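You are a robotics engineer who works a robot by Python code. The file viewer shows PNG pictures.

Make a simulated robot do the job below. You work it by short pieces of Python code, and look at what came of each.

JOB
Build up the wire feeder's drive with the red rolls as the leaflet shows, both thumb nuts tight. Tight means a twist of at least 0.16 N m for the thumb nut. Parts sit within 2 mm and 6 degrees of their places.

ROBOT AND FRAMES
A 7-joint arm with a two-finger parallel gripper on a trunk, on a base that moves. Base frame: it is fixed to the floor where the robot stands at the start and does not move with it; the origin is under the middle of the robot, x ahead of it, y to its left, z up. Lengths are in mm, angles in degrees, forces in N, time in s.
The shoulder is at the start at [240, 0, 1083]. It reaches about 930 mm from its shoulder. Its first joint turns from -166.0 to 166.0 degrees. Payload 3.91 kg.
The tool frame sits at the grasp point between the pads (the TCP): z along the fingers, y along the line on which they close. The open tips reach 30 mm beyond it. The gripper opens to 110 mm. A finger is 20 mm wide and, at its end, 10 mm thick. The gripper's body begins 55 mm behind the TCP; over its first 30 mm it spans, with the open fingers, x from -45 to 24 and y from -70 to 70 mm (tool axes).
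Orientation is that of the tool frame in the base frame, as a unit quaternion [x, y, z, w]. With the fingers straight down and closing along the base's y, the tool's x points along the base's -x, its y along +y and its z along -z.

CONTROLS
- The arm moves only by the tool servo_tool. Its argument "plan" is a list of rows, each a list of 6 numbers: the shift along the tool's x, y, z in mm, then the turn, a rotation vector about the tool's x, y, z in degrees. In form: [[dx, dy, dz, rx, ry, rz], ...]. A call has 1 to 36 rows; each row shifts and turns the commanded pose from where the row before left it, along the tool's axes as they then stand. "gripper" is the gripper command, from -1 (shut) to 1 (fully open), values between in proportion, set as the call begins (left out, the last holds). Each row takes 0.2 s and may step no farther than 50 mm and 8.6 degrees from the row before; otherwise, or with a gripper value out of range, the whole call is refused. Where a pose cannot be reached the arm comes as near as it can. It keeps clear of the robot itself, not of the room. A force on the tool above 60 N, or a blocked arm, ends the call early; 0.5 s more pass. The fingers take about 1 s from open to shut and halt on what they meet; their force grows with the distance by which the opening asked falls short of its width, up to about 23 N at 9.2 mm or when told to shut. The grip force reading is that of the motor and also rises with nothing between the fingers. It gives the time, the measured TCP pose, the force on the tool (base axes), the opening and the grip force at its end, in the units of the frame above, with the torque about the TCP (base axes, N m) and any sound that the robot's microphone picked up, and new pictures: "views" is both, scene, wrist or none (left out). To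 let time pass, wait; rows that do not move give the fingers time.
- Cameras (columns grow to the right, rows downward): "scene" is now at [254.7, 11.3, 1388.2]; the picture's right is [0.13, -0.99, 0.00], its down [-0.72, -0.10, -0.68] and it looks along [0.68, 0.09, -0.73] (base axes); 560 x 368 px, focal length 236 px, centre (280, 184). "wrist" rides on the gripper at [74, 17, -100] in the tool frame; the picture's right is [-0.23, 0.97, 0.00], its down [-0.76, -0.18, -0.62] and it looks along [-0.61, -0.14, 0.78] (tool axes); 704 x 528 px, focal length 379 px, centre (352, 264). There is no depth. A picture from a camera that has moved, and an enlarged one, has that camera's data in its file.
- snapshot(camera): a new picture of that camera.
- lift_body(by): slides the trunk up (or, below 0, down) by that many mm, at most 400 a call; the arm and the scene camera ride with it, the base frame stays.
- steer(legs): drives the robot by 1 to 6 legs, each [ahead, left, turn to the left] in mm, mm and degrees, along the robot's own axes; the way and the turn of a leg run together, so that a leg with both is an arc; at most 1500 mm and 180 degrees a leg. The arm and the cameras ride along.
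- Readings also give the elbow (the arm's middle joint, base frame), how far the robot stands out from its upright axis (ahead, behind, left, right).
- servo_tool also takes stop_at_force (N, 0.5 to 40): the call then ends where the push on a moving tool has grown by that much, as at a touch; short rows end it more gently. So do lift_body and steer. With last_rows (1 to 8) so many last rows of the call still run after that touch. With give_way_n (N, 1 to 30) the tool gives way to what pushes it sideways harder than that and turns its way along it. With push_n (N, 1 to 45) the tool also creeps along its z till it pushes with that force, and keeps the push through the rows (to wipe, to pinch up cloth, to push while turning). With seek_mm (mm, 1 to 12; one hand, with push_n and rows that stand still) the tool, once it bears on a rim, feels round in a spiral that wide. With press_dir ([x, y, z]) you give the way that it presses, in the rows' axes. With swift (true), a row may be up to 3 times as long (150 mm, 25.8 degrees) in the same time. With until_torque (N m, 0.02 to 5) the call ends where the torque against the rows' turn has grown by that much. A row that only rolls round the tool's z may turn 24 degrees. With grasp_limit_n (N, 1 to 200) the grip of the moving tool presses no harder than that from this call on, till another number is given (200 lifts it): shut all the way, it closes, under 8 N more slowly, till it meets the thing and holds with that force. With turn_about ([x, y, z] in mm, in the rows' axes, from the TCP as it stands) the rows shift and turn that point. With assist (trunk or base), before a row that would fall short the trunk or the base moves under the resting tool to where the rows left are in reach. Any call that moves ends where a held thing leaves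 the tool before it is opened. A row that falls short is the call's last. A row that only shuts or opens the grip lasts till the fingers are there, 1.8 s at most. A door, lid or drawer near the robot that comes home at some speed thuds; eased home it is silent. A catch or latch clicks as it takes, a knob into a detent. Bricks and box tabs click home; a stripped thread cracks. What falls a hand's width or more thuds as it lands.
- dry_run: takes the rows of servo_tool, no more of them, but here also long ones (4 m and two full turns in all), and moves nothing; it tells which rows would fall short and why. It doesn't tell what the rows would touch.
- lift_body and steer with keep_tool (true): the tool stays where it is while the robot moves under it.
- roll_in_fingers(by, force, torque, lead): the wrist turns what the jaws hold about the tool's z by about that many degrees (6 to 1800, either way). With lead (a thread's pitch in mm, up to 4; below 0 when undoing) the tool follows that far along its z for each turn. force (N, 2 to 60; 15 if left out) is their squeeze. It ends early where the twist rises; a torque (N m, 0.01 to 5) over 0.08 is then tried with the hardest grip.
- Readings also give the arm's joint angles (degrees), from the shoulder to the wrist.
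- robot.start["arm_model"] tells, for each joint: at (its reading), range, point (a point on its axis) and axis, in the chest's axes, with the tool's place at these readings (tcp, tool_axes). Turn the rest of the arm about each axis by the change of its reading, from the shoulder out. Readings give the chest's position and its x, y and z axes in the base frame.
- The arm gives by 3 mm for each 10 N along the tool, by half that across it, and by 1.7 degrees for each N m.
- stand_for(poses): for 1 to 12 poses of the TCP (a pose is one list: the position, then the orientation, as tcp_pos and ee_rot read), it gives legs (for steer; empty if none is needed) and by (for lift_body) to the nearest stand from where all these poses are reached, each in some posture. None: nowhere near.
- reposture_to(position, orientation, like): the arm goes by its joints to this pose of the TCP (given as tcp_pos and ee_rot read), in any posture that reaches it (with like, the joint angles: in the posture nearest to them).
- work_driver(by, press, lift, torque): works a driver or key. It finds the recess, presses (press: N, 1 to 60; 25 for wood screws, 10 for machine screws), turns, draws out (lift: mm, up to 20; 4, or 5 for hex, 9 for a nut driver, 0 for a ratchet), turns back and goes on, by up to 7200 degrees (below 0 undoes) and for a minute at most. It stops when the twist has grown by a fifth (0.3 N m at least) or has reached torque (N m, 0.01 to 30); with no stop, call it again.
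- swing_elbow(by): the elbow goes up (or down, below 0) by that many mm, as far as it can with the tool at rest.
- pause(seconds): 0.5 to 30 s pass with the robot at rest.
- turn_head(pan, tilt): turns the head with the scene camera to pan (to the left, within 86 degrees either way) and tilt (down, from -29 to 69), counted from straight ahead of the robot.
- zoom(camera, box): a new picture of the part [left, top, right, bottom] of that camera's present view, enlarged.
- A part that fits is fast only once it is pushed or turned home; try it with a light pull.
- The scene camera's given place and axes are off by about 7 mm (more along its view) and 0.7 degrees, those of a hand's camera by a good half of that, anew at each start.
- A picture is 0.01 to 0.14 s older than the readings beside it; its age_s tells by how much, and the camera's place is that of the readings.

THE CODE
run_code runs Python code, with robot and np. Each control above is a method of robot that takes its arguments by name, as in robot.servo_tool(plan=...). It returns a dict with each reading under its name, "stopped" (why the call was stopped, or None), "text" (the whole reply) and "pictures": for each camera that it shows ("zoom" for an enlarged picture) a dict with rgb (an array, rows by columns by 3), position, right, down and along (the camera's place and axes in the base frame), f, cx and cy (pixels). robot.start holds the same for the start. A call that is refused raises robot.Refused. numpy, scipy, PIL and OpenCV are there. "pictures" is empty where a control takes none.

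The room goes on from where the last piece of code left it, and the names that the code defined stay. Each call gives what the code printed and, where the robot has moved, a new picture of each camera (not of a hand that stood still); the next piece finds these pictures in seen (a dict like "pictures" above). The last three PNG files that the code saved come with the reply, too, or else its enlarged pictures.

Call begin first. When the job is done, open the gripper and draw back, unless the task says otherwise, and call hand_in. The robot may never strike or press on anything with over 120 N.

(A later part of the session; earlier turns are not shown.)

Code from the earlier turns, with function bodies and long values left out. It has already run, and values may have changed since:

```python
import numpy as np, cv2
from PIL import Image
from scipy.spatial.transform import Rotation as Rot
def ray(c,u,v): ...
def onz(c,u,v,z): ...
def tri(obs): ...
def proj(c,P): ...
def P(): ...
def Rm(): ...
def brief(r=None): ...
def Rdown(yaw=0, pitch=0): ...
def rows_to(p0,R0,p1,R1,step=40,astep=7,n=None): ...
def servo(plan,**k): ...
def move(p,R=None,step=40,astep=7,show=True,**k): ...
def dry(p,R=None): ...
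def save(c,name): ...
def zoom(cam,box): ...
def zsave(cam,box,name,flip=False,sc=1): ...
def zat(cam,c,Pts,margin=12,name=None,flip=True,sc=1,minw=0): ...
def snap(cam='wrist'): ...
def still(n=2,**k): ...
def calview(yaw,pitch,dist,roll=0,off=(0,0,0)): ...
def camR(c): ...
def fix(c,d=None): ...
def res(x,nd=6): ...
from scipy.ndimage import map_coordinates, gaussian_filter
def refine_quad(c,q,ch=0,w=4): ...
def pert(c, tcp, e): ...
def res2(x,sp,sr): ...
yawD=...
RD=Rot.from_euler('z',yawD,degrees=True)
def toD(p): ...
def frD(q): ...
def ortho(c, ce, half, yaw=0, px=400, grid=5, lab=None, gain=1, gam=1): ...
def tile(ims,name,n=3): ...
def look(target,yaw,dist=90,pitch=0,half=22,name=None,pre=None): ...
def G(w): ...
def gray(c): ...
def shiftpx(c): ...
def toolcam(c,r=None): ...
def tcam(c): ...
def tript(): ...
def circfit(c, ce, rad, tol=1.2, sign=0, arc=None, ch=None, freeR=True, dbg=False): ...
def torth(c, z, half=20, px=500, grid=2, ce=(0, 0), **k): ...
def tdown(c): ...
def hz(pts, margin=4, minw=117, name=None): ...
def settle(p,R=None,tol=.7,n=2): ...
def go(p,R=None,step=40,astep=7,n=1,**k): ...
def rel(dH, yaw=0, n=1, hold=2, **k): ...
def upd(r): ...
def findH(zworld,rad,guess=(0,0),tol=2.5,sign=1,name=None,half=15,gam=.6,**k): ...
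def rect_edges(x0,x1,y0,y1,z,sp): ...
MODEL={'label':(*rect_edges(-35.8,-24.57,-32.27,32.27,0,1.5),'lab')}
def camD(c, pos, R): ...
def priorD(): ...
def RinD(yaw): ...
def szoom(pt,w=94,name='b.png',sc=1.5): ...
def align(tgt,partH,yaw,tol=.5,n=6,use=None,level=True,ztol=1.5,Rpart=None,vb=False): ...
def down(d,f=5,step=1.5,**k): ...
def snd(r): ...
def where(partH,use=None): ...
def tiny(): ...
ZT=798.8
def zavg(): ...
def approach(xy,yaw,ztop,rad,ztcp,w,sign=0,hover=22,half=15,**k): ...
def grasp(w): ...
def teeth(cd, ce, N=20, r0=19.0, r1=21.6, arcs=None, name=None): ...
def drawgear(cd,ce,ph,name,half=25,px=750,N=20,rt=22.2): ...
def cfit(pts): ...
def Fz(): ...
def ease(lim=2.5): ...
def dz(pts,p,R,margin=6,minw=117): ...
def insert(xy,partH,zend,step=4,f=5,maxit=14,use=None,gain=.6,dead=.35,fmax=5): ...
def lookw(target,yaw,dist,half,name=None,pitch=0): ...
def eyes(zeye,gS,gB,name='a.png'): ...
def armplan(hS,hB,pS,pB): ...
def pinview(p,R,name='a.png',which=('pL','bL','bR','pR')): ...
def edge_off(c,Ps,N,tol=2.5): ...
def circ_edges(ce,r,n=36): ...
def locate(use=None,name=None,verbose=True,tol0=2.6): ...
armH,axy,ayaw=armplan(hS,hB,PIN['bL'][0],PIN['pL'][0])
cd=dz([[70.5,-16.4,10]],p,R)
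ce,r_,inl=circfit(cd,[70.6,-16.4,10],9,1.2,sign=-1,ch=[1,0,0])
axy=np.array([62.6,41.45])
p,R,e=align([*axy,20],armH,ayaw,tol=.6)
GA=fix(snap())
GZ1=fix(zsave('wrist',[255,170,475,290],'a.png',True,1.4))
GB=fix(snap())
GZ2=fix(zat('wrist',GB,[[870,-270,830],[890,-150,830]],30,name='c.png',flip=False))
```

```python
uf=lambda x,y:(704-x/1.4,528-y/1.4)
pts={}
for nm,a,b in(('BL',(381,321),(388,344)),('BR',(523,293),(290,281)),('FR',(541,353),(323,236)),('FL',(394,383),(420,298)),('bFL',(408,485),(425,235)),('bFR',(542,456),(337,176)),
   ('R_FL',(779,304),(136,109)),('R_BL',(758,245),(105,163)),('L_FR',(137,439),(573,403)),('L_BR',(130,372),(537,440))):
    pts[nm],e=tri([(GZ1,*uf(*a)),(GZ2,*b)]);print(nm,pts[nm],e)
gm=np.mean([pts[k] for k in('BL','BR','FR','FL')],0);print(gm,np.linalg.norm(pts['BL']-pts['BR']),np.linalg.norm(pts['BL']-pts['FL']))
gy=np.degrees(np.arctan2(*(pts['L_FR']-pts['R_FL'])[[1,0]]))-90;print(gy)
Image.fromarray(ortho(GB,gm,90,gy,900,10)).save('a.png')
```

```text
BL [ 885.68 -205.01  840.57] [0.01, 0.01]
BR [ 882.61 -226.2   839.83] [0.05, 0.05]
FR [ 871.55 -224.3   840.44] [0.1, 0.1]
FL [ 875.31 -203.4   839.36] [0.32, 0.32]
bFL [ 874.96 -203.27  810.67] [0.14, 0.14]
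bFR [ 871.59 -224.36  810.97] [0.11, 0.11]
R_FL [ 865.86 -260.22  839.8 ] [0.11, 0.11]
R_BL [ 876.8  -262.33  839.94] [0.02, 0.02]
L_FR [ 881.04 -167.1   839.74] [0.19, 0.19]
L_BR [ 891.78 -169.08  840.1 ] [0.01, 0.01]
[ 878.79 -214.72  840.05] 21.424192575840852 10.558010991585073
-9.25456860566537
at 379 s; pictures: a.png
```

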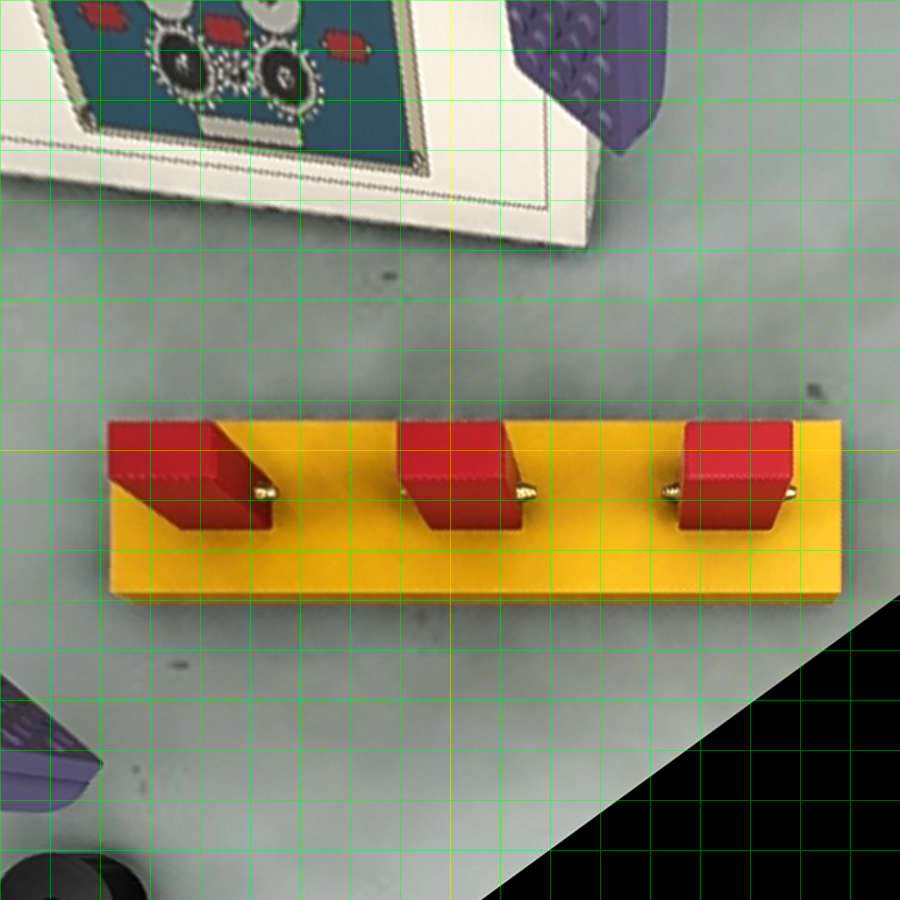

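```python
GTOP=840.2
Rg=Rot.from_euler('z',gy,degrees=True);GP=[gm+Rg.apply([0,y,0]) for y in(57.8,0,-57.8)]
def guideH(zz,name='a.png',guess=(0,0)):
    c=hz([[guess[0]+a,guess[1]+b,zz+h] for a in(-8,8) for b in(-15,15) for h in(0,-38)],margin=3);cd=tdown(c)
    im=np.asarray(c['rgb']).astype(float);red=gaussian_filter((im[...,0]-1.3*im[...,1]-.5*im[...,2])/(im.sum(2)+20),1)
    def prof(Pw):
        uv=proj(cd,Pw);return map_coordinates(red,[uv[:,1]-.5,uv[:,0]-.5],order=1,mode='nearest')
    k=np.arange(-5,5,.04);xs=[];ys=np.linspace(-5,5,11)+guess[1]
    for y in ys:
        v=prof(np.stack([guess[0]+5.5+k,0*k+y,0*k+zz],1));xs.append(guess[0]+5.5+k[np.gradient(v).argmin()])
    a,b=np.polyfit(ys-guess[1],xs,1);yy=[]
    for sg in(1,-1):
        t=[]
        for x in np.linspace(b-4,b-1.5,6):
            v=prof(np.stack([0*k+x,guess[1]+sg*(10.75+k),0*k+zz],1));t.append(guess[1]+sg*(10.75+k[np.gradient(v).argmin()]))
        yy.append(np.median(t))
    print('  far edge x %.2f yaw %.2f sides %.2f %.2f'%(b,-np.degrees(np.arctan(a)),*yy),'fit',np.std(np.polyval([a,b],ys-guess[1])-xs).round(2))
    if name: Image.fromarray(ortho(cd,[-8,0,zz],20,0,640,2,gam=.8)).save(name)
    return b,yy,c
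def guide_approach(g):
    servo([[0]*6],gripper=G(38))
    go([g[0],g[1],max(P()[2],910)],Rdown(gy),n=0)
    go([g[0],g[1],880],Rdown(gy),step=12)
    b,yy,c=guideH(GTOP-P()[2],'a.png')
    x,y=b-5.5,np.mean(yy)
    if abs(x)>4 or abs(y)>4 or abs(yy[0]-yy[1]-21.6)>1.5: print('NOT FOUND');return
    rel([x,y-.2,857.5-P()[2]],n=4,stop_at_force=4);brief()
    for i in range(5):
        b,yy,c=guideH(GTOP-P()[2],'b.png');x,y=b-5.5,np.mean(yy)-.2
        if (abs(x)<1.2 and abs(y)<.45) or i==4: break
        rel([x*.6,y*.65,0])
guide_approach(GP[0])
```

```text
t 382.8 p [ 887.5 -158.6  924.4] z [-0.002, -0.002, -1.0] yaw -9.3 F [-0.5, 0.5, 0.7] T [-0.02, 0.0, 0.02] w 38.2 g 0.0 J [-28.4, 94.8, 87.2, 95.9, 84.8, 92.2, 111.2] stop None
t 385.2 p [ 891.2 -157.5  879.8] z [-0.002, -0.002, -1.0] yaw -9.3 F [0.1, 0.5, 0.8] T [0.02, 0.0, -0.02] w 38.2 g 0.0 J [-28.5, 91.7, 91.0, 95.9, 88.3, 88.8, 111.5] stop None
  far edge x 3.59 yaw -0.02 sides 11.03 -10.63 fit 0.02
t 386.7 p [ 888.9 -155.9  856.9] z [-0.002, -0.002, -1.0] yaw -9.3 F [-0.6, -0.7, 0.0] T [0.0, 0.01, 0.0] w 38.2 g 0.1 J [-28.7, 90.1, 92.9, 96.4, 90.1, 87.0, 111.2] stop None
  far edge x 6.06 yaw -0.27 sides 10.15 -11.55 fit 0.03
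  far edge x 5.38 yaw -0.23 sides 11.19 -10.35 fit 0.02
at 387 s; pictures: scene, wrist, a.png, b.png
```

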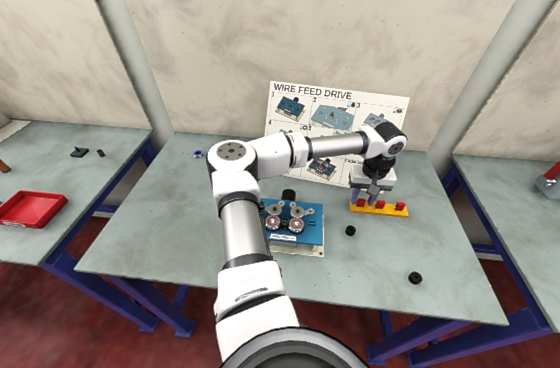

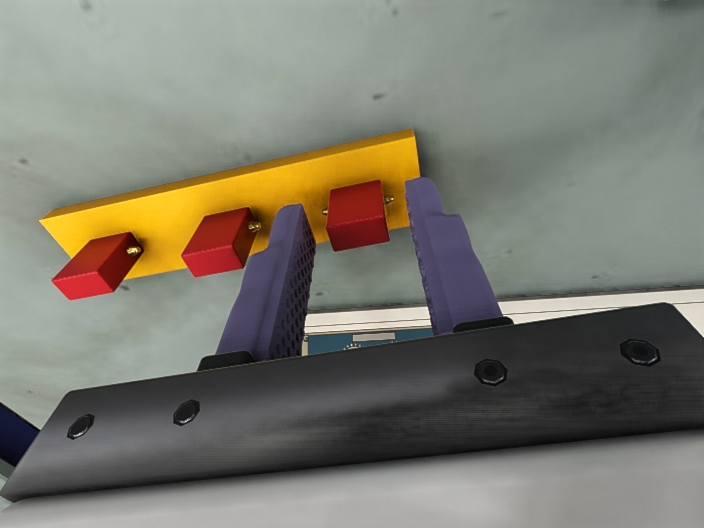

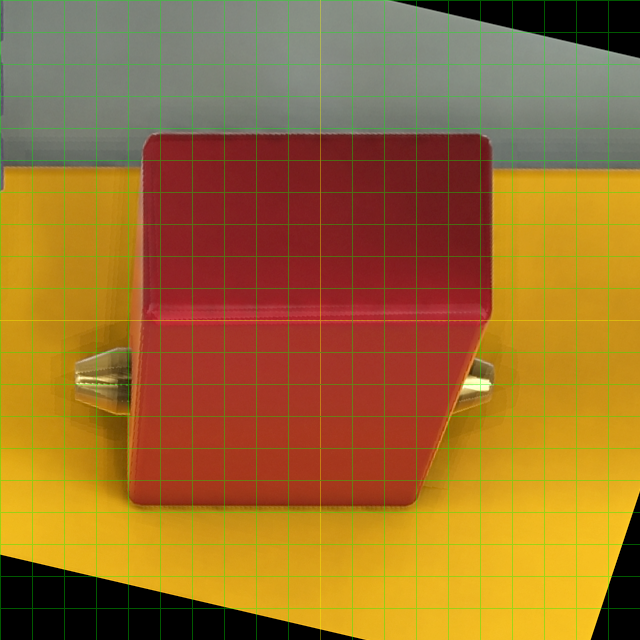

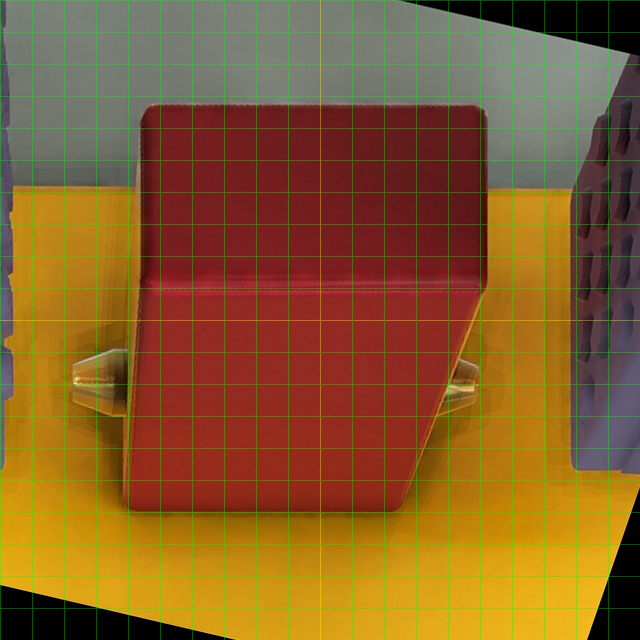

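```python
def guide_grasp():
    zs=[zavg()]
    servo([[0]*6]*2,gripper=G(25.5))
    servo([[0]*6]*3,gripper=-1);brief();zs.append(zavg())
    for i in range(4):
        r=rel([0,0,5],n=2,hold=2,stop_at_force=8);zs.append(zavg()-5*(i+1));print('   F',Fz(),r['stopped'])
        if r['stopped']: return None
    print('  z at grip',np.array(zs));brief()
    zz=GTOP-np.mean(zs);b,yy,c=guideH(zz,'a.png');return zz,b
zz,b=guide_grasp();print(zz,b)
szoom(P()-[0,0,50],name='b.png')
```

```text
t 389.5 p [ 887.7 -157.9  855.8] z [-0.002, -0.002, -1.0] yaw -9.3 F [-0.3, 0.3, -0.2] T [0.01, 0.05, 0.02] w 20.8 g 23.5 J [-28.6, 90.1, 92.9, 96.3, 90.1, 87.0, 111.2] stop None
   F [-0.15 -0.14 -0.32] None
   F [0.18 0.06 0.27] None
   F [-0.04  0.25  0.09] None
   F [-0.41 -0.17 -0.23] None
  z at grip [855.9  855.76 855.6  856.9  855.03 856.56]
t 393.5 p [ 888.3 -158.2  876.6] z [-0.002, -0.002, -1.0] yaw -9.3 F [0.3, -0.4, -0.4] T [0.01, 0.0, -0.01] w 20.8 g 23.0 J [-28.6, 91.6, 91.3, 96.4, 88.4, 88.4, 111.2] stop None
  far edge x 5.43 yaw -0.42 sides 10.07 -10.13 fit 0.02
-15.757077267842192 5.427272727272732
at 394 s; pictures: scene, wrist, a.png, b.png
```

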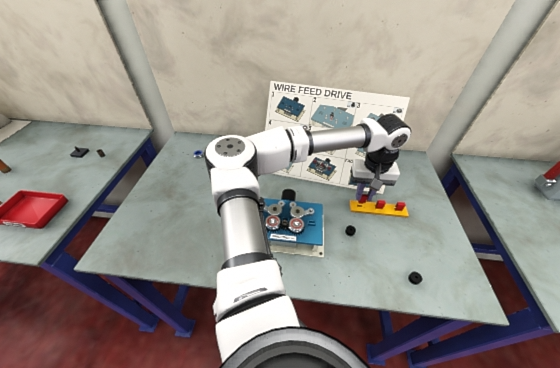

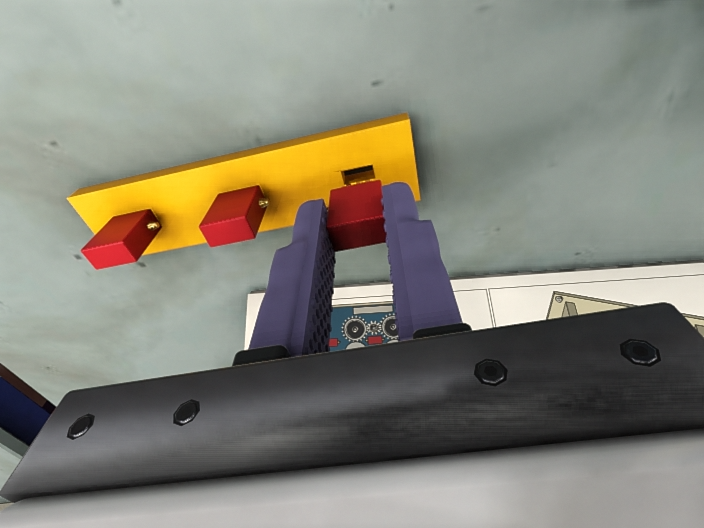

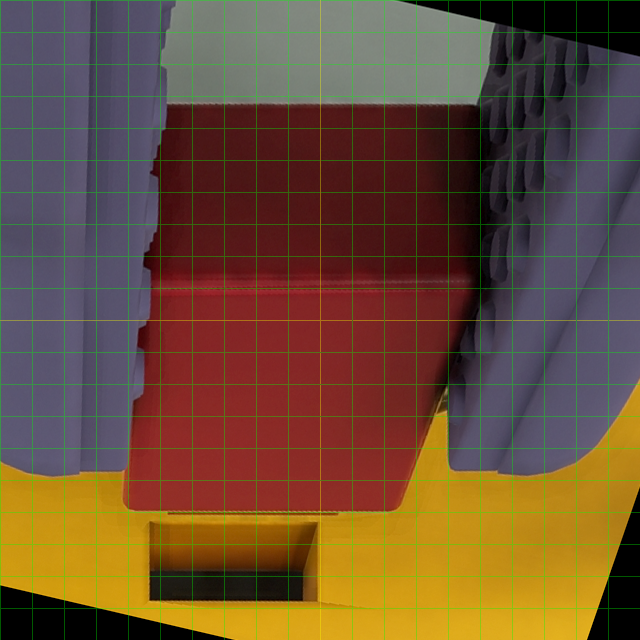

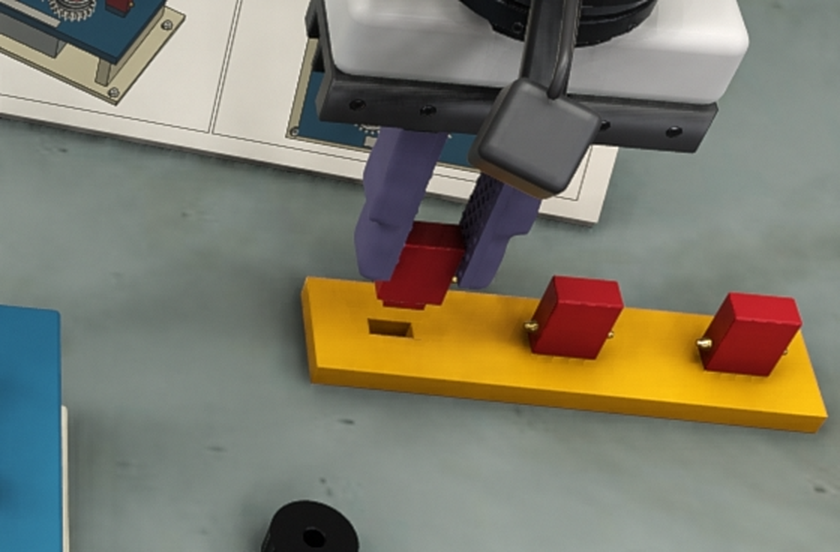

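```python
gH=np.array([b-5.6,.4,zz-35.6]);print(gH)
go([880,-158,975],step=30,n=0)
go(frD([19.3,70.5,100]),RinD(0),step=35)
USE=['label','sM','sL','sR']
p,R=locate(name='b.png')
for nm,y in(('rL',30.5),('rR',-30.5)):
    cd=dz([[0,y,22]],p,R,minw=130);ce,r_,inl=circfit(cd,[0,y,21.9],14.58,1.5,sign=-1,ch=[1,-1,0]);print(nm,ce,r_,inl)
    if inl>.7: MODEL[nm]=(*circ_edges(ce,r_,60),'red');USE.append(nm)
p,R,e=align([19.3,70.5,10.5],gH,0.3,tol=.45,vb=True)
c=hz([[0,0,-50]],minw=130,name='a.png')
```

```text
[ -0.17   0.4  -51.36]
t 395.4 p [ 878.5 -156.4  974.7] z [-0.002, -0.002, -1.0] yaw -9.3 F [-0.1, -0.6, 0.2] T [-0.01, -0.02, -0.02] w 20.8 g 23.0 J [-28.9, 98.9, 83.6, 96.3, 80.3, 95.2, 110.6] stop None
t 398.9 p [817.6 148.3 958.8] z [0.0, 0.0, -1.0] yaw -9.3 F [-0.2, 0.1, 0.4] T [-0.01, -0.01, 0.02] w 20.8 g 23.3 J [-78.7, 95.1, 79.4, 123.8, 79.8, 95.9, 133.0] stop None
  loc [19.56 69.8  98.84] yaw 0.16 lean [ 0.26 -0.05] corr [-0.88  1.52  1.06  0.06  0.26  0.14] {'label': 114, 'sM': 48, 'sL': 54, 'sR': 54} rms 0.06
rL [ 0.64 31.17 21.9 ] 14.59 1.0
rR [  0.15 -30.05  21.9 ] 14.58 1.0
  loc [19.56 69.81 98.84] yaw 0.16 lean [ 0.26 -0.05] corr [-0.88  1.53  1.06  0.05  0.26  0.14] {'label': 114, 'sM': 48, 'sL': 54, 'sR': 54, 'rL': 60, 'rR': 60} rms 0.06
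  err [  0.15   0.25 -36.99] ang [-0.05 -0.26  0.14]
  loc [19.65 69.69 61.1 ] yaw 0.16 lean [ 0.38 -0.  ] corr [-0.53  1.66  0.52  0.    0.38  0.14] {'label': 114, 'sM': 54, 'sL': 21, 'sR': 54, 'rL': 60, 'rR': 60} rms 0.06
  err [0.17 0.41 0.76] ang [-0.   -0.38  0.14]
at 401 s; pictures: scene, wrist, b.png, a.png
```

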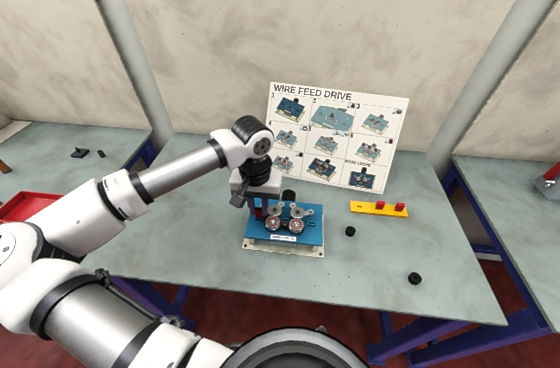

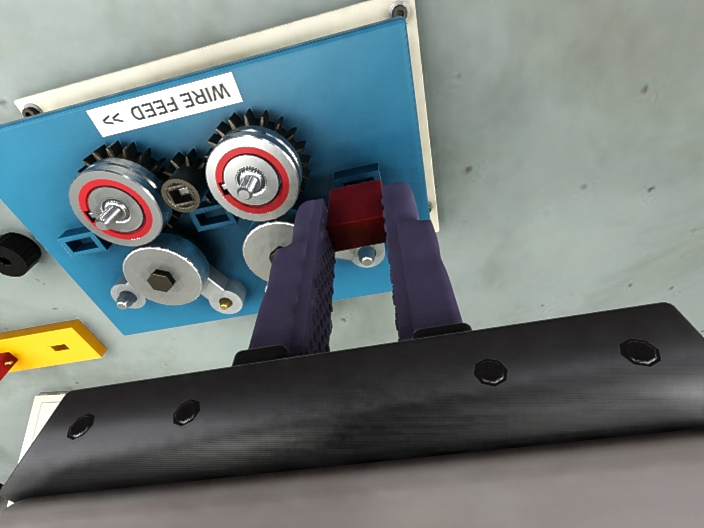

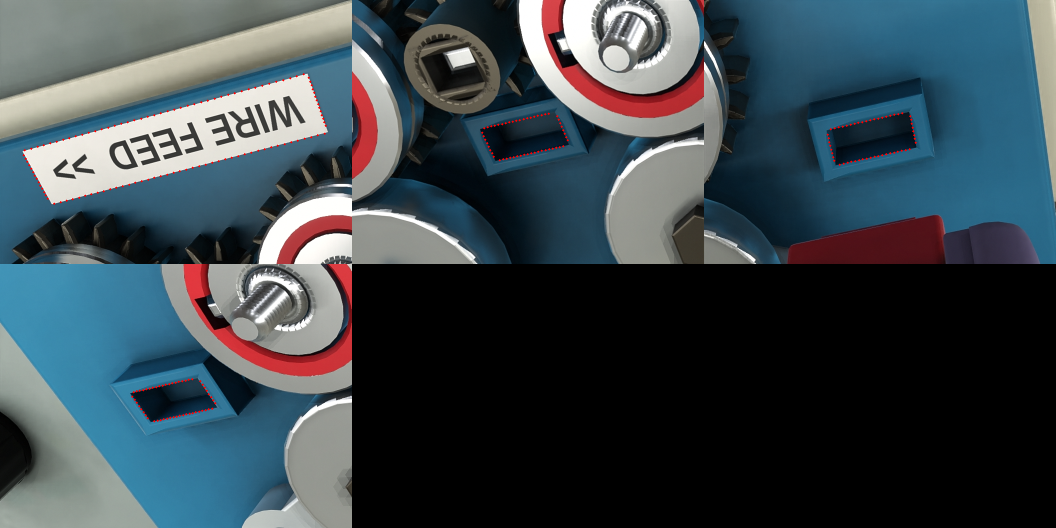

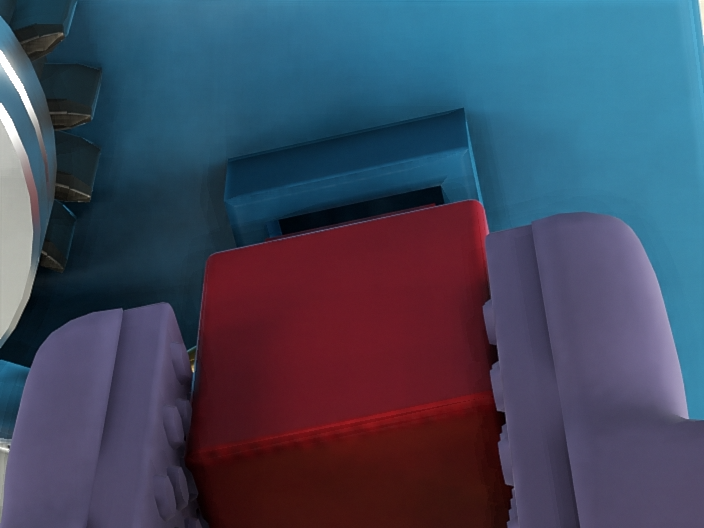

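```python
q=insert([19.3,70.5],gH,-1.0,step=3)
c=hz([[0,0,-45]],minw=130,name='a.png')
szoom(frD([10,60,15]),name='b.png')
```

```text
part [19.13 70.09  9.75] yaw 0.2 F [ 0.21  0.03 -0.3 ] T [0.02, 0.03, 0.01] 
  part [18.6  70.86  7.05] yaw 0.1 F [-0.1   0.7  -0.07] T [-0.01, 0.05, 0.03] 
  part [18.64 70.88  4.68] yaw 0.1 F [-2.86 -0.79  1.3 ] T [0.02, 0.17, -0.02] 
  part [18.33 70.6   3.03] yaw 0.1 F [-4.18 -0.75  2.93] T [-0.02, 0.07, -0.02] 
  part [18.31 70.63  3.11] yaw 0.1 F [-3.9   0.27  2.1 ] T [-0.05, 0.05, 0.0] STOP
  part [18.28 70.63  3.11] yaw 0.1 F [-4.46 -0.02 -0.6 ] T [-0.07, -0.03, -0.01] STOP
at 408 s; pictures: scene, wrist, a.png, b.png
```

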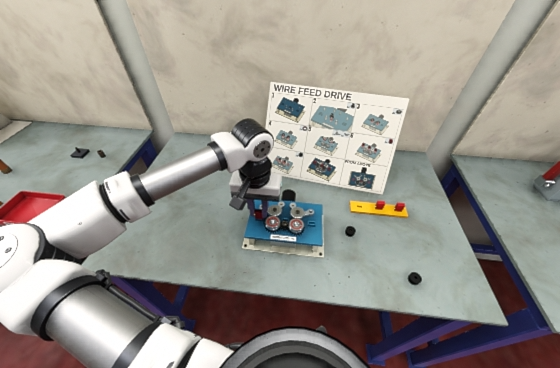

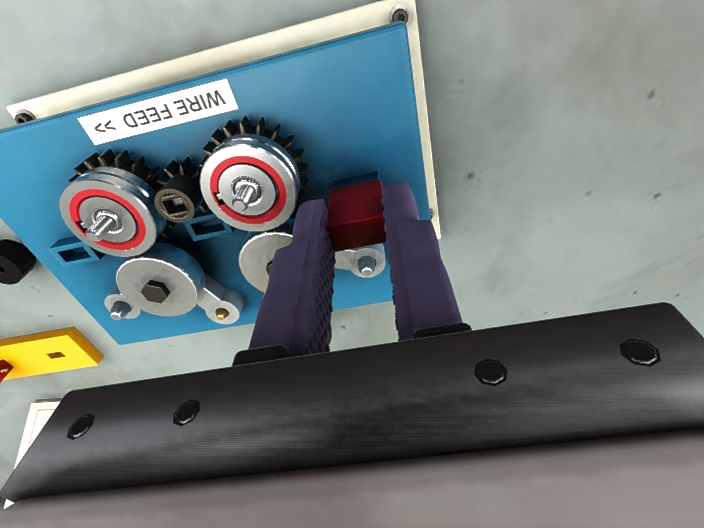

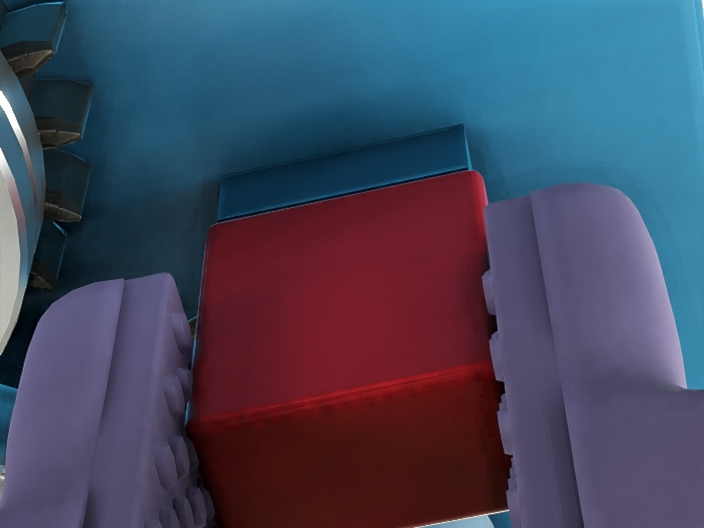

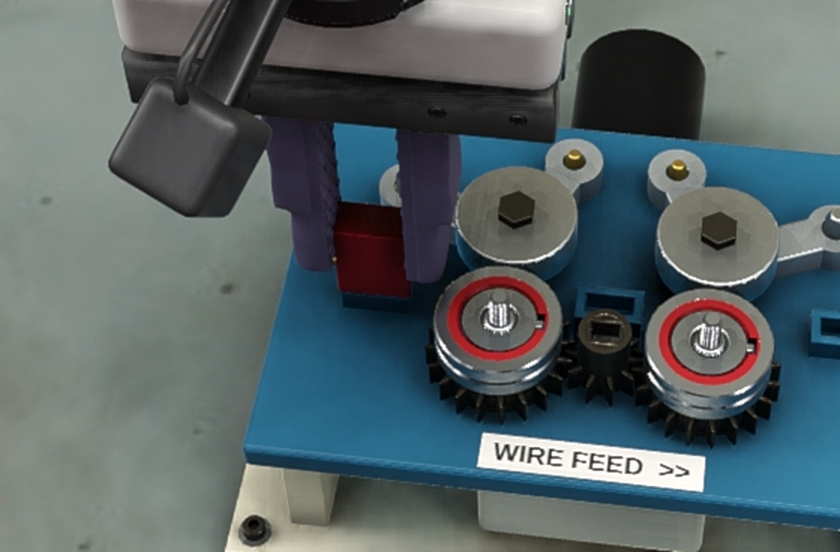

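```python
rel([-.7,0,0]);print(RD.inv().apply(Fz()));where(gH)
down(3,f=6,step=.8);print(RD.inv().apply(Fz()));where(gH)
ease()
servo([[0]*6]*3,gripper=G(26));brief()
rel([0,0,30],n=5);brief()
p,R=locate()
cd=dz([[19.3,70.5,0],[19.3,70.5,36]],p,R,minw=117)
def overlay(cd,polys,name,flip=True):
    im=np.asarray(cd['rgb']).astype(np.uint8).copy();im=np.clip((im/255.)**.7*255,0,255).astype(np.uint8)
    for Pp,col in polys:
        uv=proj(cd,np.array(Pp,float))-.5;cv2.polylines(im,[np.round(uv*16).astype(np.int32)],True,col,1,cv2.LINE_AA,4)
    if flip: im=im[::-1,::-1]
    if name: Image.fromarray(im).save(name)
    return im
rect=lambda x,y,a,b,z:[[x-a,y-b,z],[x-a,y+b,z],[x+a,y+b,z],[x+a,y-b,z]]
im=overlay(cd,[(rect(19.3,70.5,5.7,10.9,36.3),(0,255,0)),(rect(19.3,70.5,5.7,10.9,7)[:2],(255,255,0)),(rect(19.3,70.5,5.8,9.9,0)[:2],(255,255,255))],'a.png')
```

```text
[-6.3  -0.49 -0.11]
  loc [18.96 70.2  54.38] yaw 0.04 lean [0.51 0.  ] corr [-1.09 -0.45  0.1   0.12  0.41  0.13] {'label': 114, 'sM': 51, 'sR': 54, 'rL': 60, 'rR': 57} rms 0.07
  part at [18.32 70.6   3.03]
t 410.0 p [817.6 150.7 915.3] z [-0.002, 0.0, -1.0] yaw -9.4 F [-1.2, -0.2, -0.7] T [-0.02, -0.02, -0.02] w 20.8 g 22.9 J [-79.1, 92.2, 85.1, 125.0, 85.2, 92.8, 132.9] stop stopped in row 5: the force on the tool changed by as much as was asked; the commanded pose now lies on the row's line, as far along as the tool got
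   > stopped in row 5: the force on the tool changed by as much as was asked; the commanded pose now lies on the row's line, as far along as the tool got
[-1.15 -0.39 -0.7 ]
  loc [18.93 70.18 54.41] yaw 0.04 lean [ 0.48 -0.02] corr [-1.12 -0.46  0.13  0.03  0.36  0.14] {'label': 114, 'sM': 51, 'sR': 54, 'rL': 60, 'rR': 58} rms 0.06
  part at [18.33 70.6   3.06]
  eased [-1.2 -0.2 -0.7]
t 410.9 p [817.9 150.4 915.8] z [-0.002, 0.0, -1.0] yaw -9.4 F [0.8, 0.3, -0.8] T [0.01, 0.03, 0.01] w 26.4 g 0.0 J [-79.0, 92.3, 85.1, 124.8, 85.2, 92.8, 133.0] stop None
t 412.4 p [817.3 150.  944.4] z [-0.002, -0.002, -1.0] yaw -9.4 F [-0.1, -0.7, -0.2] T [-0.02, -0.01, 0.01] w 26.4 g 0.0 J [-78.8, 94.3, 81.5, 124.1, 81.5, 94.7, 133.1] stop None
  loc [19.85 70.2  83.43] yaw 0.04 lean [0.4  0.01] corr [-0.01  0.3   0.05  0.11  0.3   0.14] {'label': 114, 'sM': 52, 'sR': 54, 'rL': 60, 'rR': 60} rms 0.06
at 412 s; pictures: scene, wrist, a.png
```

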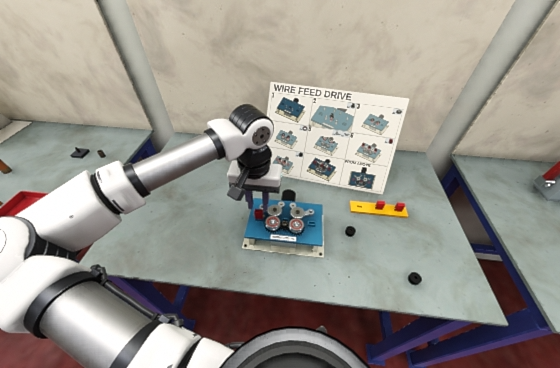

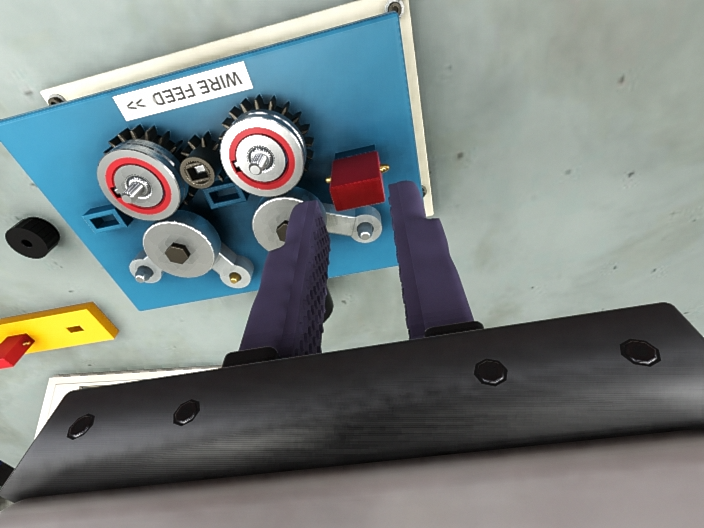

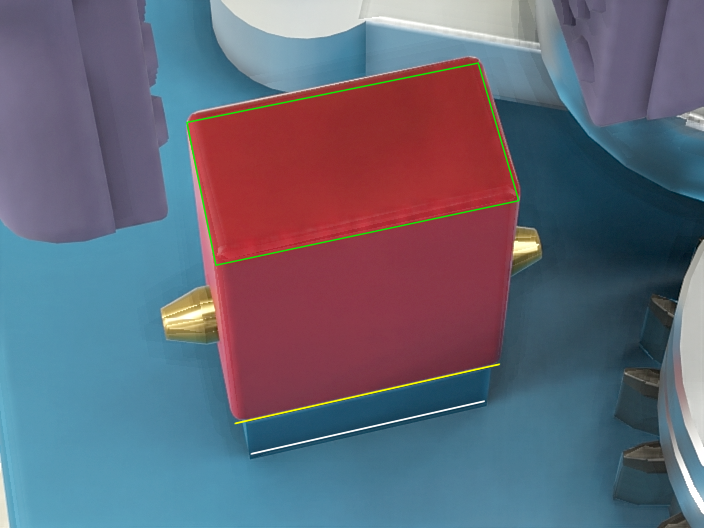

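```python
servo([[0]*6],gripper=G(70))
rel([0,0,25],n=2)
tg=frD([19.3,70.5,10]);Rl=Rdown(yawD+20,42);pl=tg-Rl.apply([0,0,105])
print(pl);d=dry(pl,Rl)
```

```text
[747.8  137.64 949.05]
would fall short: row 4, 5, 6 (row 4: joint 4 at its end (1 is at the shoulder); short by 6.0 mm and 4.0 degrees; the last pose is in reach with the trunk moved by -200.0 mm; with assist the robot looks for a place from which the rows are in reach)
at 415 s; pictures: scene, wrist
```

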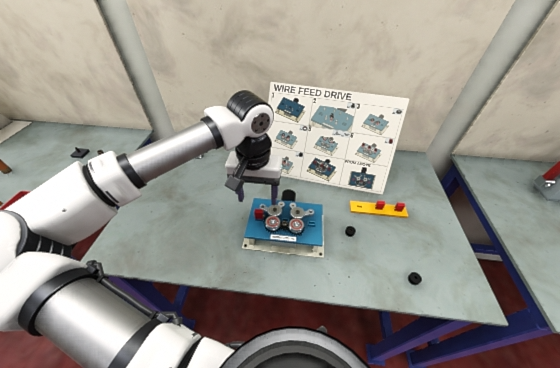

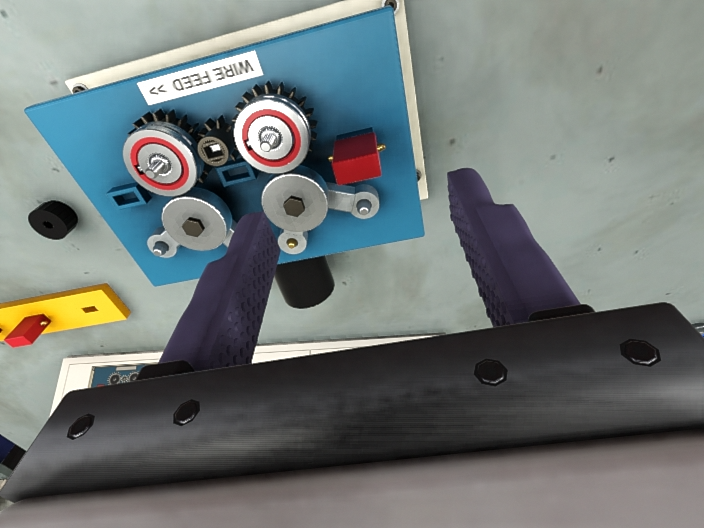

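```python
p,R=locate();cA=dz([[19.3,70.5,0],[19.3,70.5,36]],p,R,minw=117)
go(frD([-45,70.5,110]),RinD(0),n=0)
go(frD([-45,70.5,66]),RinD(0),step=15,n=0)
p,R=locate();cB=dz([[19.3,70.5,0],[19.3,70.5,36]],p,R,minw=117)
for cd in(cA,cB):
    im=np.asarray(cd['rgb']).astype(float);red=gaussian_filter((im[...,0]-1.3*im[...,1]-.5*im[...,2])/(im.sum(2)+20),1)
    k=np.arange(-4,4,.03);out=[]
    for x0,z0,sg in((25,36.3,1),(13.6,7,-1)):
        t=[]
        for y in np.linspace(64,77,9):
            uv=proj(cd,np.stack([x0+sg*k,0*k+y,0*k+z0],1));v=map_coordinates(red,[uv[:,1]-.5,uv[:,0]-.5],order=1);t.append(x0+sg*k[np.gradient(v).argmin()])
        out.append((round(np.median(t),2),'slope',round((np.median(t)-cd['position'][0])/(cd['position'][2]-z0),3)))
    print(out)
overlay(cB,[],'a.png');pass
```

```text
loc [ 20.22  70.31 108.65] yaw 0.04 lean [0.35 0.01] corr [-0.19  0.62  0.98  0.11  0.24  0.14] {'label': 114, 'sM': 45, 'sR': 54, 'rL': 60, 'rR': 60} rms 0.06
t 415.9 p [753.2 160.2 971.5] z [-0.002, -0.002, -1.0] yaw -9.4 F [0.7, 0.7, 0.4] T [0.03, -0.01, 0.0] w 69.4 g 0.1 J [-87.3, 95.2, 75.3, 134.2, 75.7, 96.9, 130.6] stop None
t 417.5 p [752.7 162.7 929.8] z [-0.002, -0.002, -1.0] yaw -9.4 F [-0.5, 1.0, 0.0] T [-0.01, 0.03, 0.04] w 69.4 g 0.0 J [-88.1, 92.4, 81.5, 136.0, 82.1, 94.2, 130.7] stop None
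  loc [-47.14  72.54  68.75] yaw 0.01 lean [ 0.56 -0.01] corr [-1.2   0.55 -0.03  0.13  0.45  0.11] {'label': 87, 'sM': 11, 'sR': 54, 'rL': 58, 'rR': 25} rms 0.08
[(np.float64(25.5), 'slope', np.float64(0.465)), (np.float64(13.61), 'slope', np.float64(0.339))]
[(np.float64(26.31), 'slope', np.float64(1.115)), (np.float64(14.48), 'slope', np.float64(0.841))]
at 418 s; pictures: scene, wrist, a.png
```

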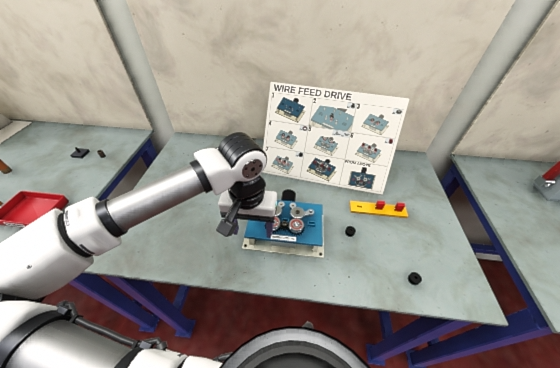

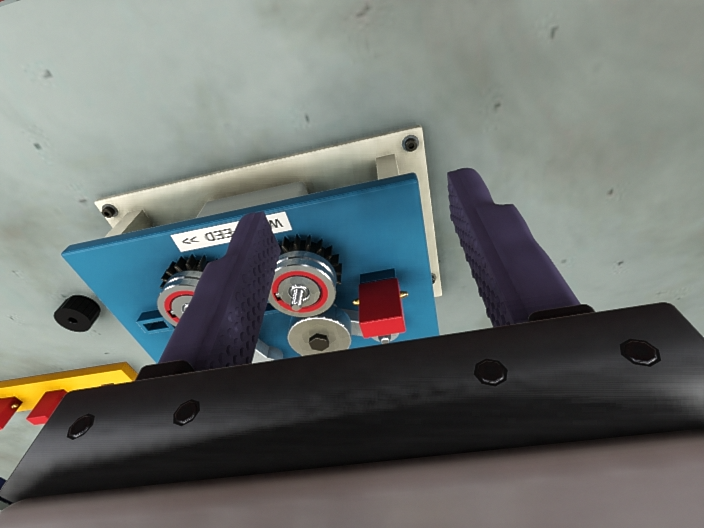

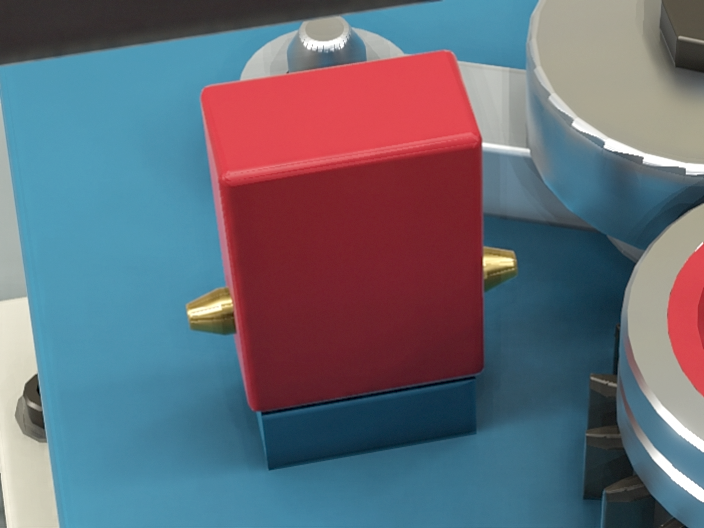

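```python
GTOP=839.1
def guide_approach(g,ztcp=858.8):
    servo([[0]*6],gripper=G(38))
    go([g[0],g[1],max(P()[2],910)],Rdown(gy),n=0)
    go([g[0],g[1],880],Rdown(gy),step=12)
    b,yy,c=guideH(GTOP-P()[2],'a.png')
    x,y=b-5.6,np.mean(yy)
    if abs(x)>4 or abs(y)>4 or abs(yy[0]-yy[1]-21.7)>1.5: print('NOT FOUND');return False
    r=rel([x,y-.2,ztcp-P()[2]],n=4,stop_at_force=4);brief()
    if r['stopped']: return False
    for i in range(5):
        b,yy,c=guideH(GTOP-P()[2],'b.png');x,y=b-5.6,np.mean(yy)-.2
        if abs(yy[0]-yy[1]-21.7)>1.5: print('NOT FOUND');return False
        if (abs(x)<1.2 and abs(y)<.45) or i==4: break
        rel([x*.6,y*.65,0])
    return True
go(frD([-45,70.5,120]),RinD(0),n=0)
go([GP[1][0]-10,GP[1][1],975],Rdown(gy),n=0)
if guide_approach(GP[1]):
    zz,b=guide_grasp();print(zz,b)
```

```text
t 419.0 p [753.1 160.7 981.5] z [0.005, 0.008, -1.0] yaw -9.4 F [0.3, 0.4, 0.9] T [0.03, 0.01, 0.01] w 69.4 g 0.0 J [-87.1, 96.1, 73.8, 134.1, 74.7, 97.4, 130.3] stop None
t 422.0 p [ 869.1 -214.1  973.5] z [-0.002, -0.002, -1.0] yaw -8.9 F [0.0, 1.0, 0.0] T [0.01, 0.03, -0.03] w 69.4 g 0.0 J [-20.6, 101.7, 87.7, 91.0, 78.1, 91.9, 107.8] stop None
t 424.1 p [ 880.1 -215.9  974.5] z [-0.002, -0.004, -1.0] yaw -9.3 F [0.3, 1.2, -0.5] T [0.02, 0.02, -0.01] w 38.5 g 0.1 J [-19.9, 101.5, 87.9, 88.5, 78.3, 92.1, 110.0] stop None
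t 427.4 p [ 877.2 -215.   880.4] z [0.006, -0.004, -1.0] yaw -9.2 F [0.9, -0.1, 0.2] T [0.02, -0.02, -0.02] w 38.5 g 0.1 J [-20.4, 95.1, 94.7, 91.8, 85.4, 84.9, 108.1] stop None
  far edge x 7.16 yaw 0.17 sides 11.11 -10.59 fit 0.02
t 428.8 p [ 879.3 -214.7  858.5] z [0.008, -0.005, -1.0] yaw -9.3 F [-0.7, 0.3, 0.2] T [0.0, -0.01, -0.01] w 38.5 g 0.0 J [-20.1, 93.5, 96.4, 91.3, 87.0, 83.3, 108.2] stop None
  far edge x 6.29 yaw -0.33 sides 11.01 -10.77 fit 0.02
t 431.0 p [ 879.3 -214.7  858.4] z [0.008, -0.005, -1.0] yaw -9.3 F [-0.5, -0.2, 0.0] T [0.0, 0.01, 0.01] w 20.9 g 23.3 J [-20.1, 93.5, 96.4, 91.3, 87.0, 83.3, 108.2] stop None
   F [0.09 0.   0.03] None
   F [-0.53  0.1   0.22] None
   F [0.08 0.23 0.16] None
   F [-0.18 -0.01 -0.53] None
  z at grip [858.49 858.39 858.95 858.25 857.85 858.95]
t 435.0 p [ 877.7 -214.7  879.2] z [0.008, -0.005, -1.0] yaw -9.3 F [-0.9, -0.9, -0.1] T [0.02, -0.04, 0.02] w 20.9 g 22.5 J [-20.2, 95.0, 94.9, 91.4, 85.4, 84.7, 108.3] stop None
  far edge x 6.34 yaw -0.29 sides 9.97 -10.55 fit 0.02
-19.380813381022108 6.336363636363643
at 435 s; pictures: scene, wrist, b.png, a.png
```

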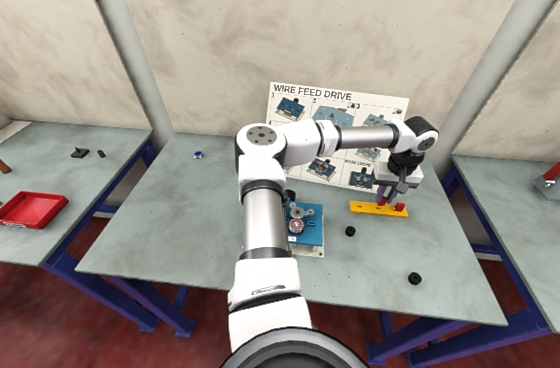

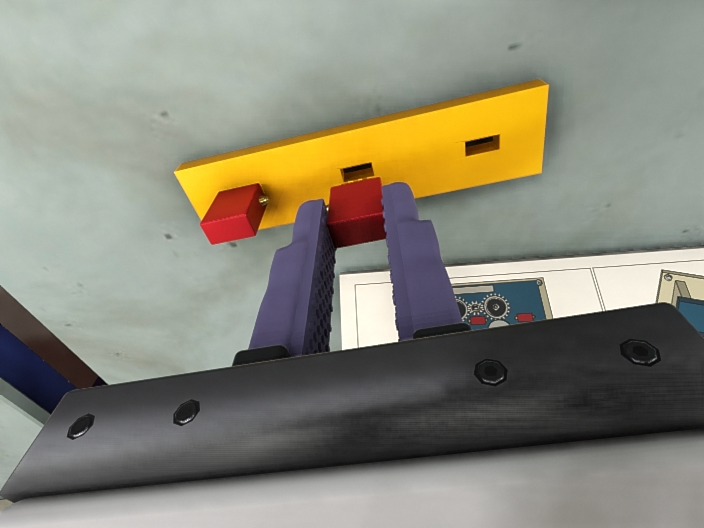

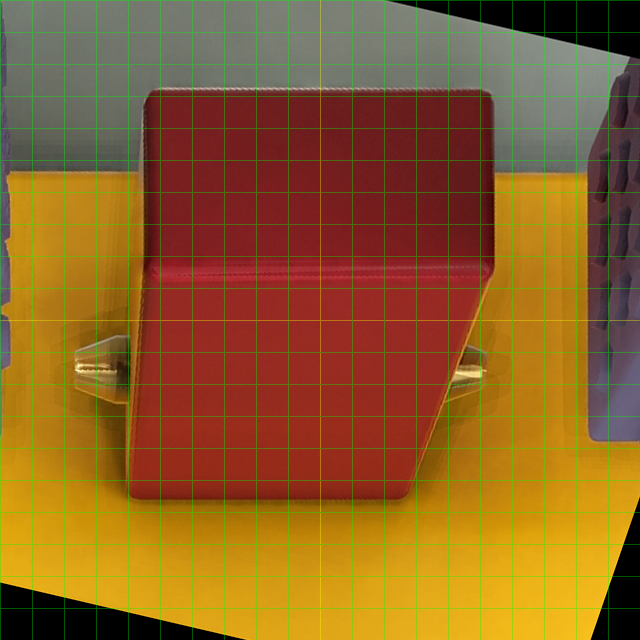

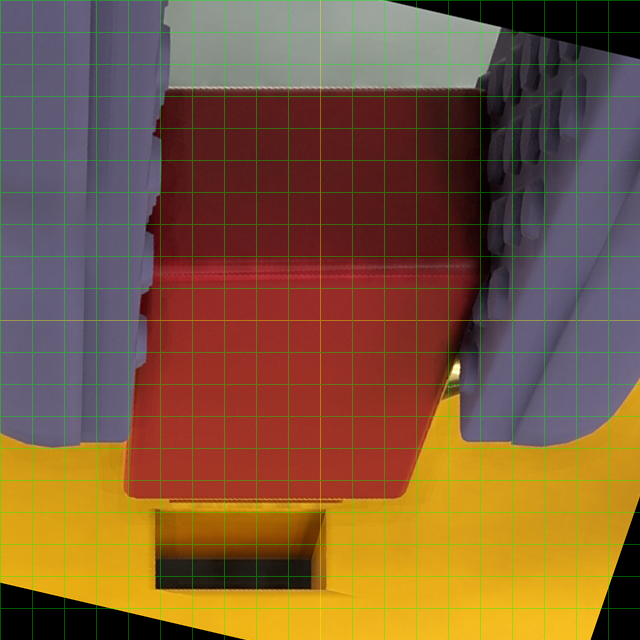

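```python
gH=np.array([.55,.22,zz-36.5]);print(gH)
go([872,-210,985],step=30,n=0)
go(frD([19.3,0,112]),RinD(0),step=35)
USE=['label','sM','sR','rL','rR']
p,R,e=align([19.3,0,30],gH,0.3,tol=1.)
p,R,e=align([19.3,0,11],gH,0.3,tol=.45)
q=insert([19.3,0],gH,-1.0,step=3)
c=hz([[0,0,-45]],minw=130,name='a.png')
```

```text
[  0.55   0.22 -55.88]
t 436.8 p [ 873.  -210.3  984.9] z [0.006, -0.004, -1.0] yaw -9.4 F [-0.3, -0.1, -0.1] T [-0.01, 0.0, -0.01] w 20.9 g 22.9 J [-21.0, 102.8, 87.1, 90.6, 77.5, 92.5, 108.9] stop None
t 440.3 p [805.3  81.7 972. ] z [0.006, 0.003, -1.0] yaw -9.4 F [0.1, 0.6, -0.3] T [0.01, 0.0, 0.04] w 20.9 g 23.3 J [-70.5, 98.9, 78.8, 126.1, 76.5, 93.7, 122.2] stop None
  loc [ 18.18   0.28 111.17] yaw -0.03 lean [-0.14 -0.04] corr [-0.89 -0.29  0.2  -0.22  0.19  0.07] {'label': 114, 'sM': 53, 'sR': 54, 'rL': 60, 'rR': 60} rms 0.06
  err [  0.43  -0.54 -25.29] ang [-0.04  0.14  0.33]
  err [-0.34 -0.36 -0.19] ang [-0.08  0.04  0.36]
  loc [19.05  0.06 86.08] yaw -0.06 lean [-0.04 -0.08] corr [ 0.11 -0.08 -0.8  -0.17  0.17  0.04] {'label': 114, 'sM': 49, 'sR': 54, 'rL': 60, 'rR': 60} rms 0.06
  err [ -0.34  -0.36 -19.2 ] ang [-0.08  0.04  0.36]
  err [0.5  0.23 0.05] ang [-0.13 -0.01  0.33]
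  err [ 0.47  0.27 -0.09] ang [-0.12 -0.01  0.35]
  err [ 0.46  0.26 -0.11] ang [-0.13 -0.01  0.35]
  err [ 0.47  0.26 -0.1 ] ang [-0.12 -0.01  0.35]
  err [ 0.58 -0.81 -0.03] ang [-0.09 -0.02  0.34]
  err [-0.52  0.13  0.02] ang [-0.13 -0.02  0.35]
  part [19.82 -0.14 10.98] yaw -0.1 F [ 0.05  0.04 -0.42] T [0.01, 0.04, -0.03] 
  part [19.89 -0.41  8.35] yaw -0.0 F [ 0.1  -0.3   0.25] T [-0.03, 0.01, -0.02] 
  part [19.53 -0.24  4.47] yaw -0.0 F [-0.21  0.34 -0.46] T [-0.01, -0.01, 0.03] 
  part [19.49 -0.18  0.86] yaw -0.0 F [-0.31 -0.39 -0.26] T [-0.04, -0.02, 0.01] 
  part [19.22  0.06  0.79] yaw -0.0 F [-1.13  0.73  0.4 ] T [-0.06, -0.04, -0.01] STOP
  part [19.22  0.06  0.78] yaw -0.0 F [-0.08  0.49  0.1 ] T [-0.06, 0.0, 0.0] STOP
at 454 s; pictures: scene, wrist, a.png
```

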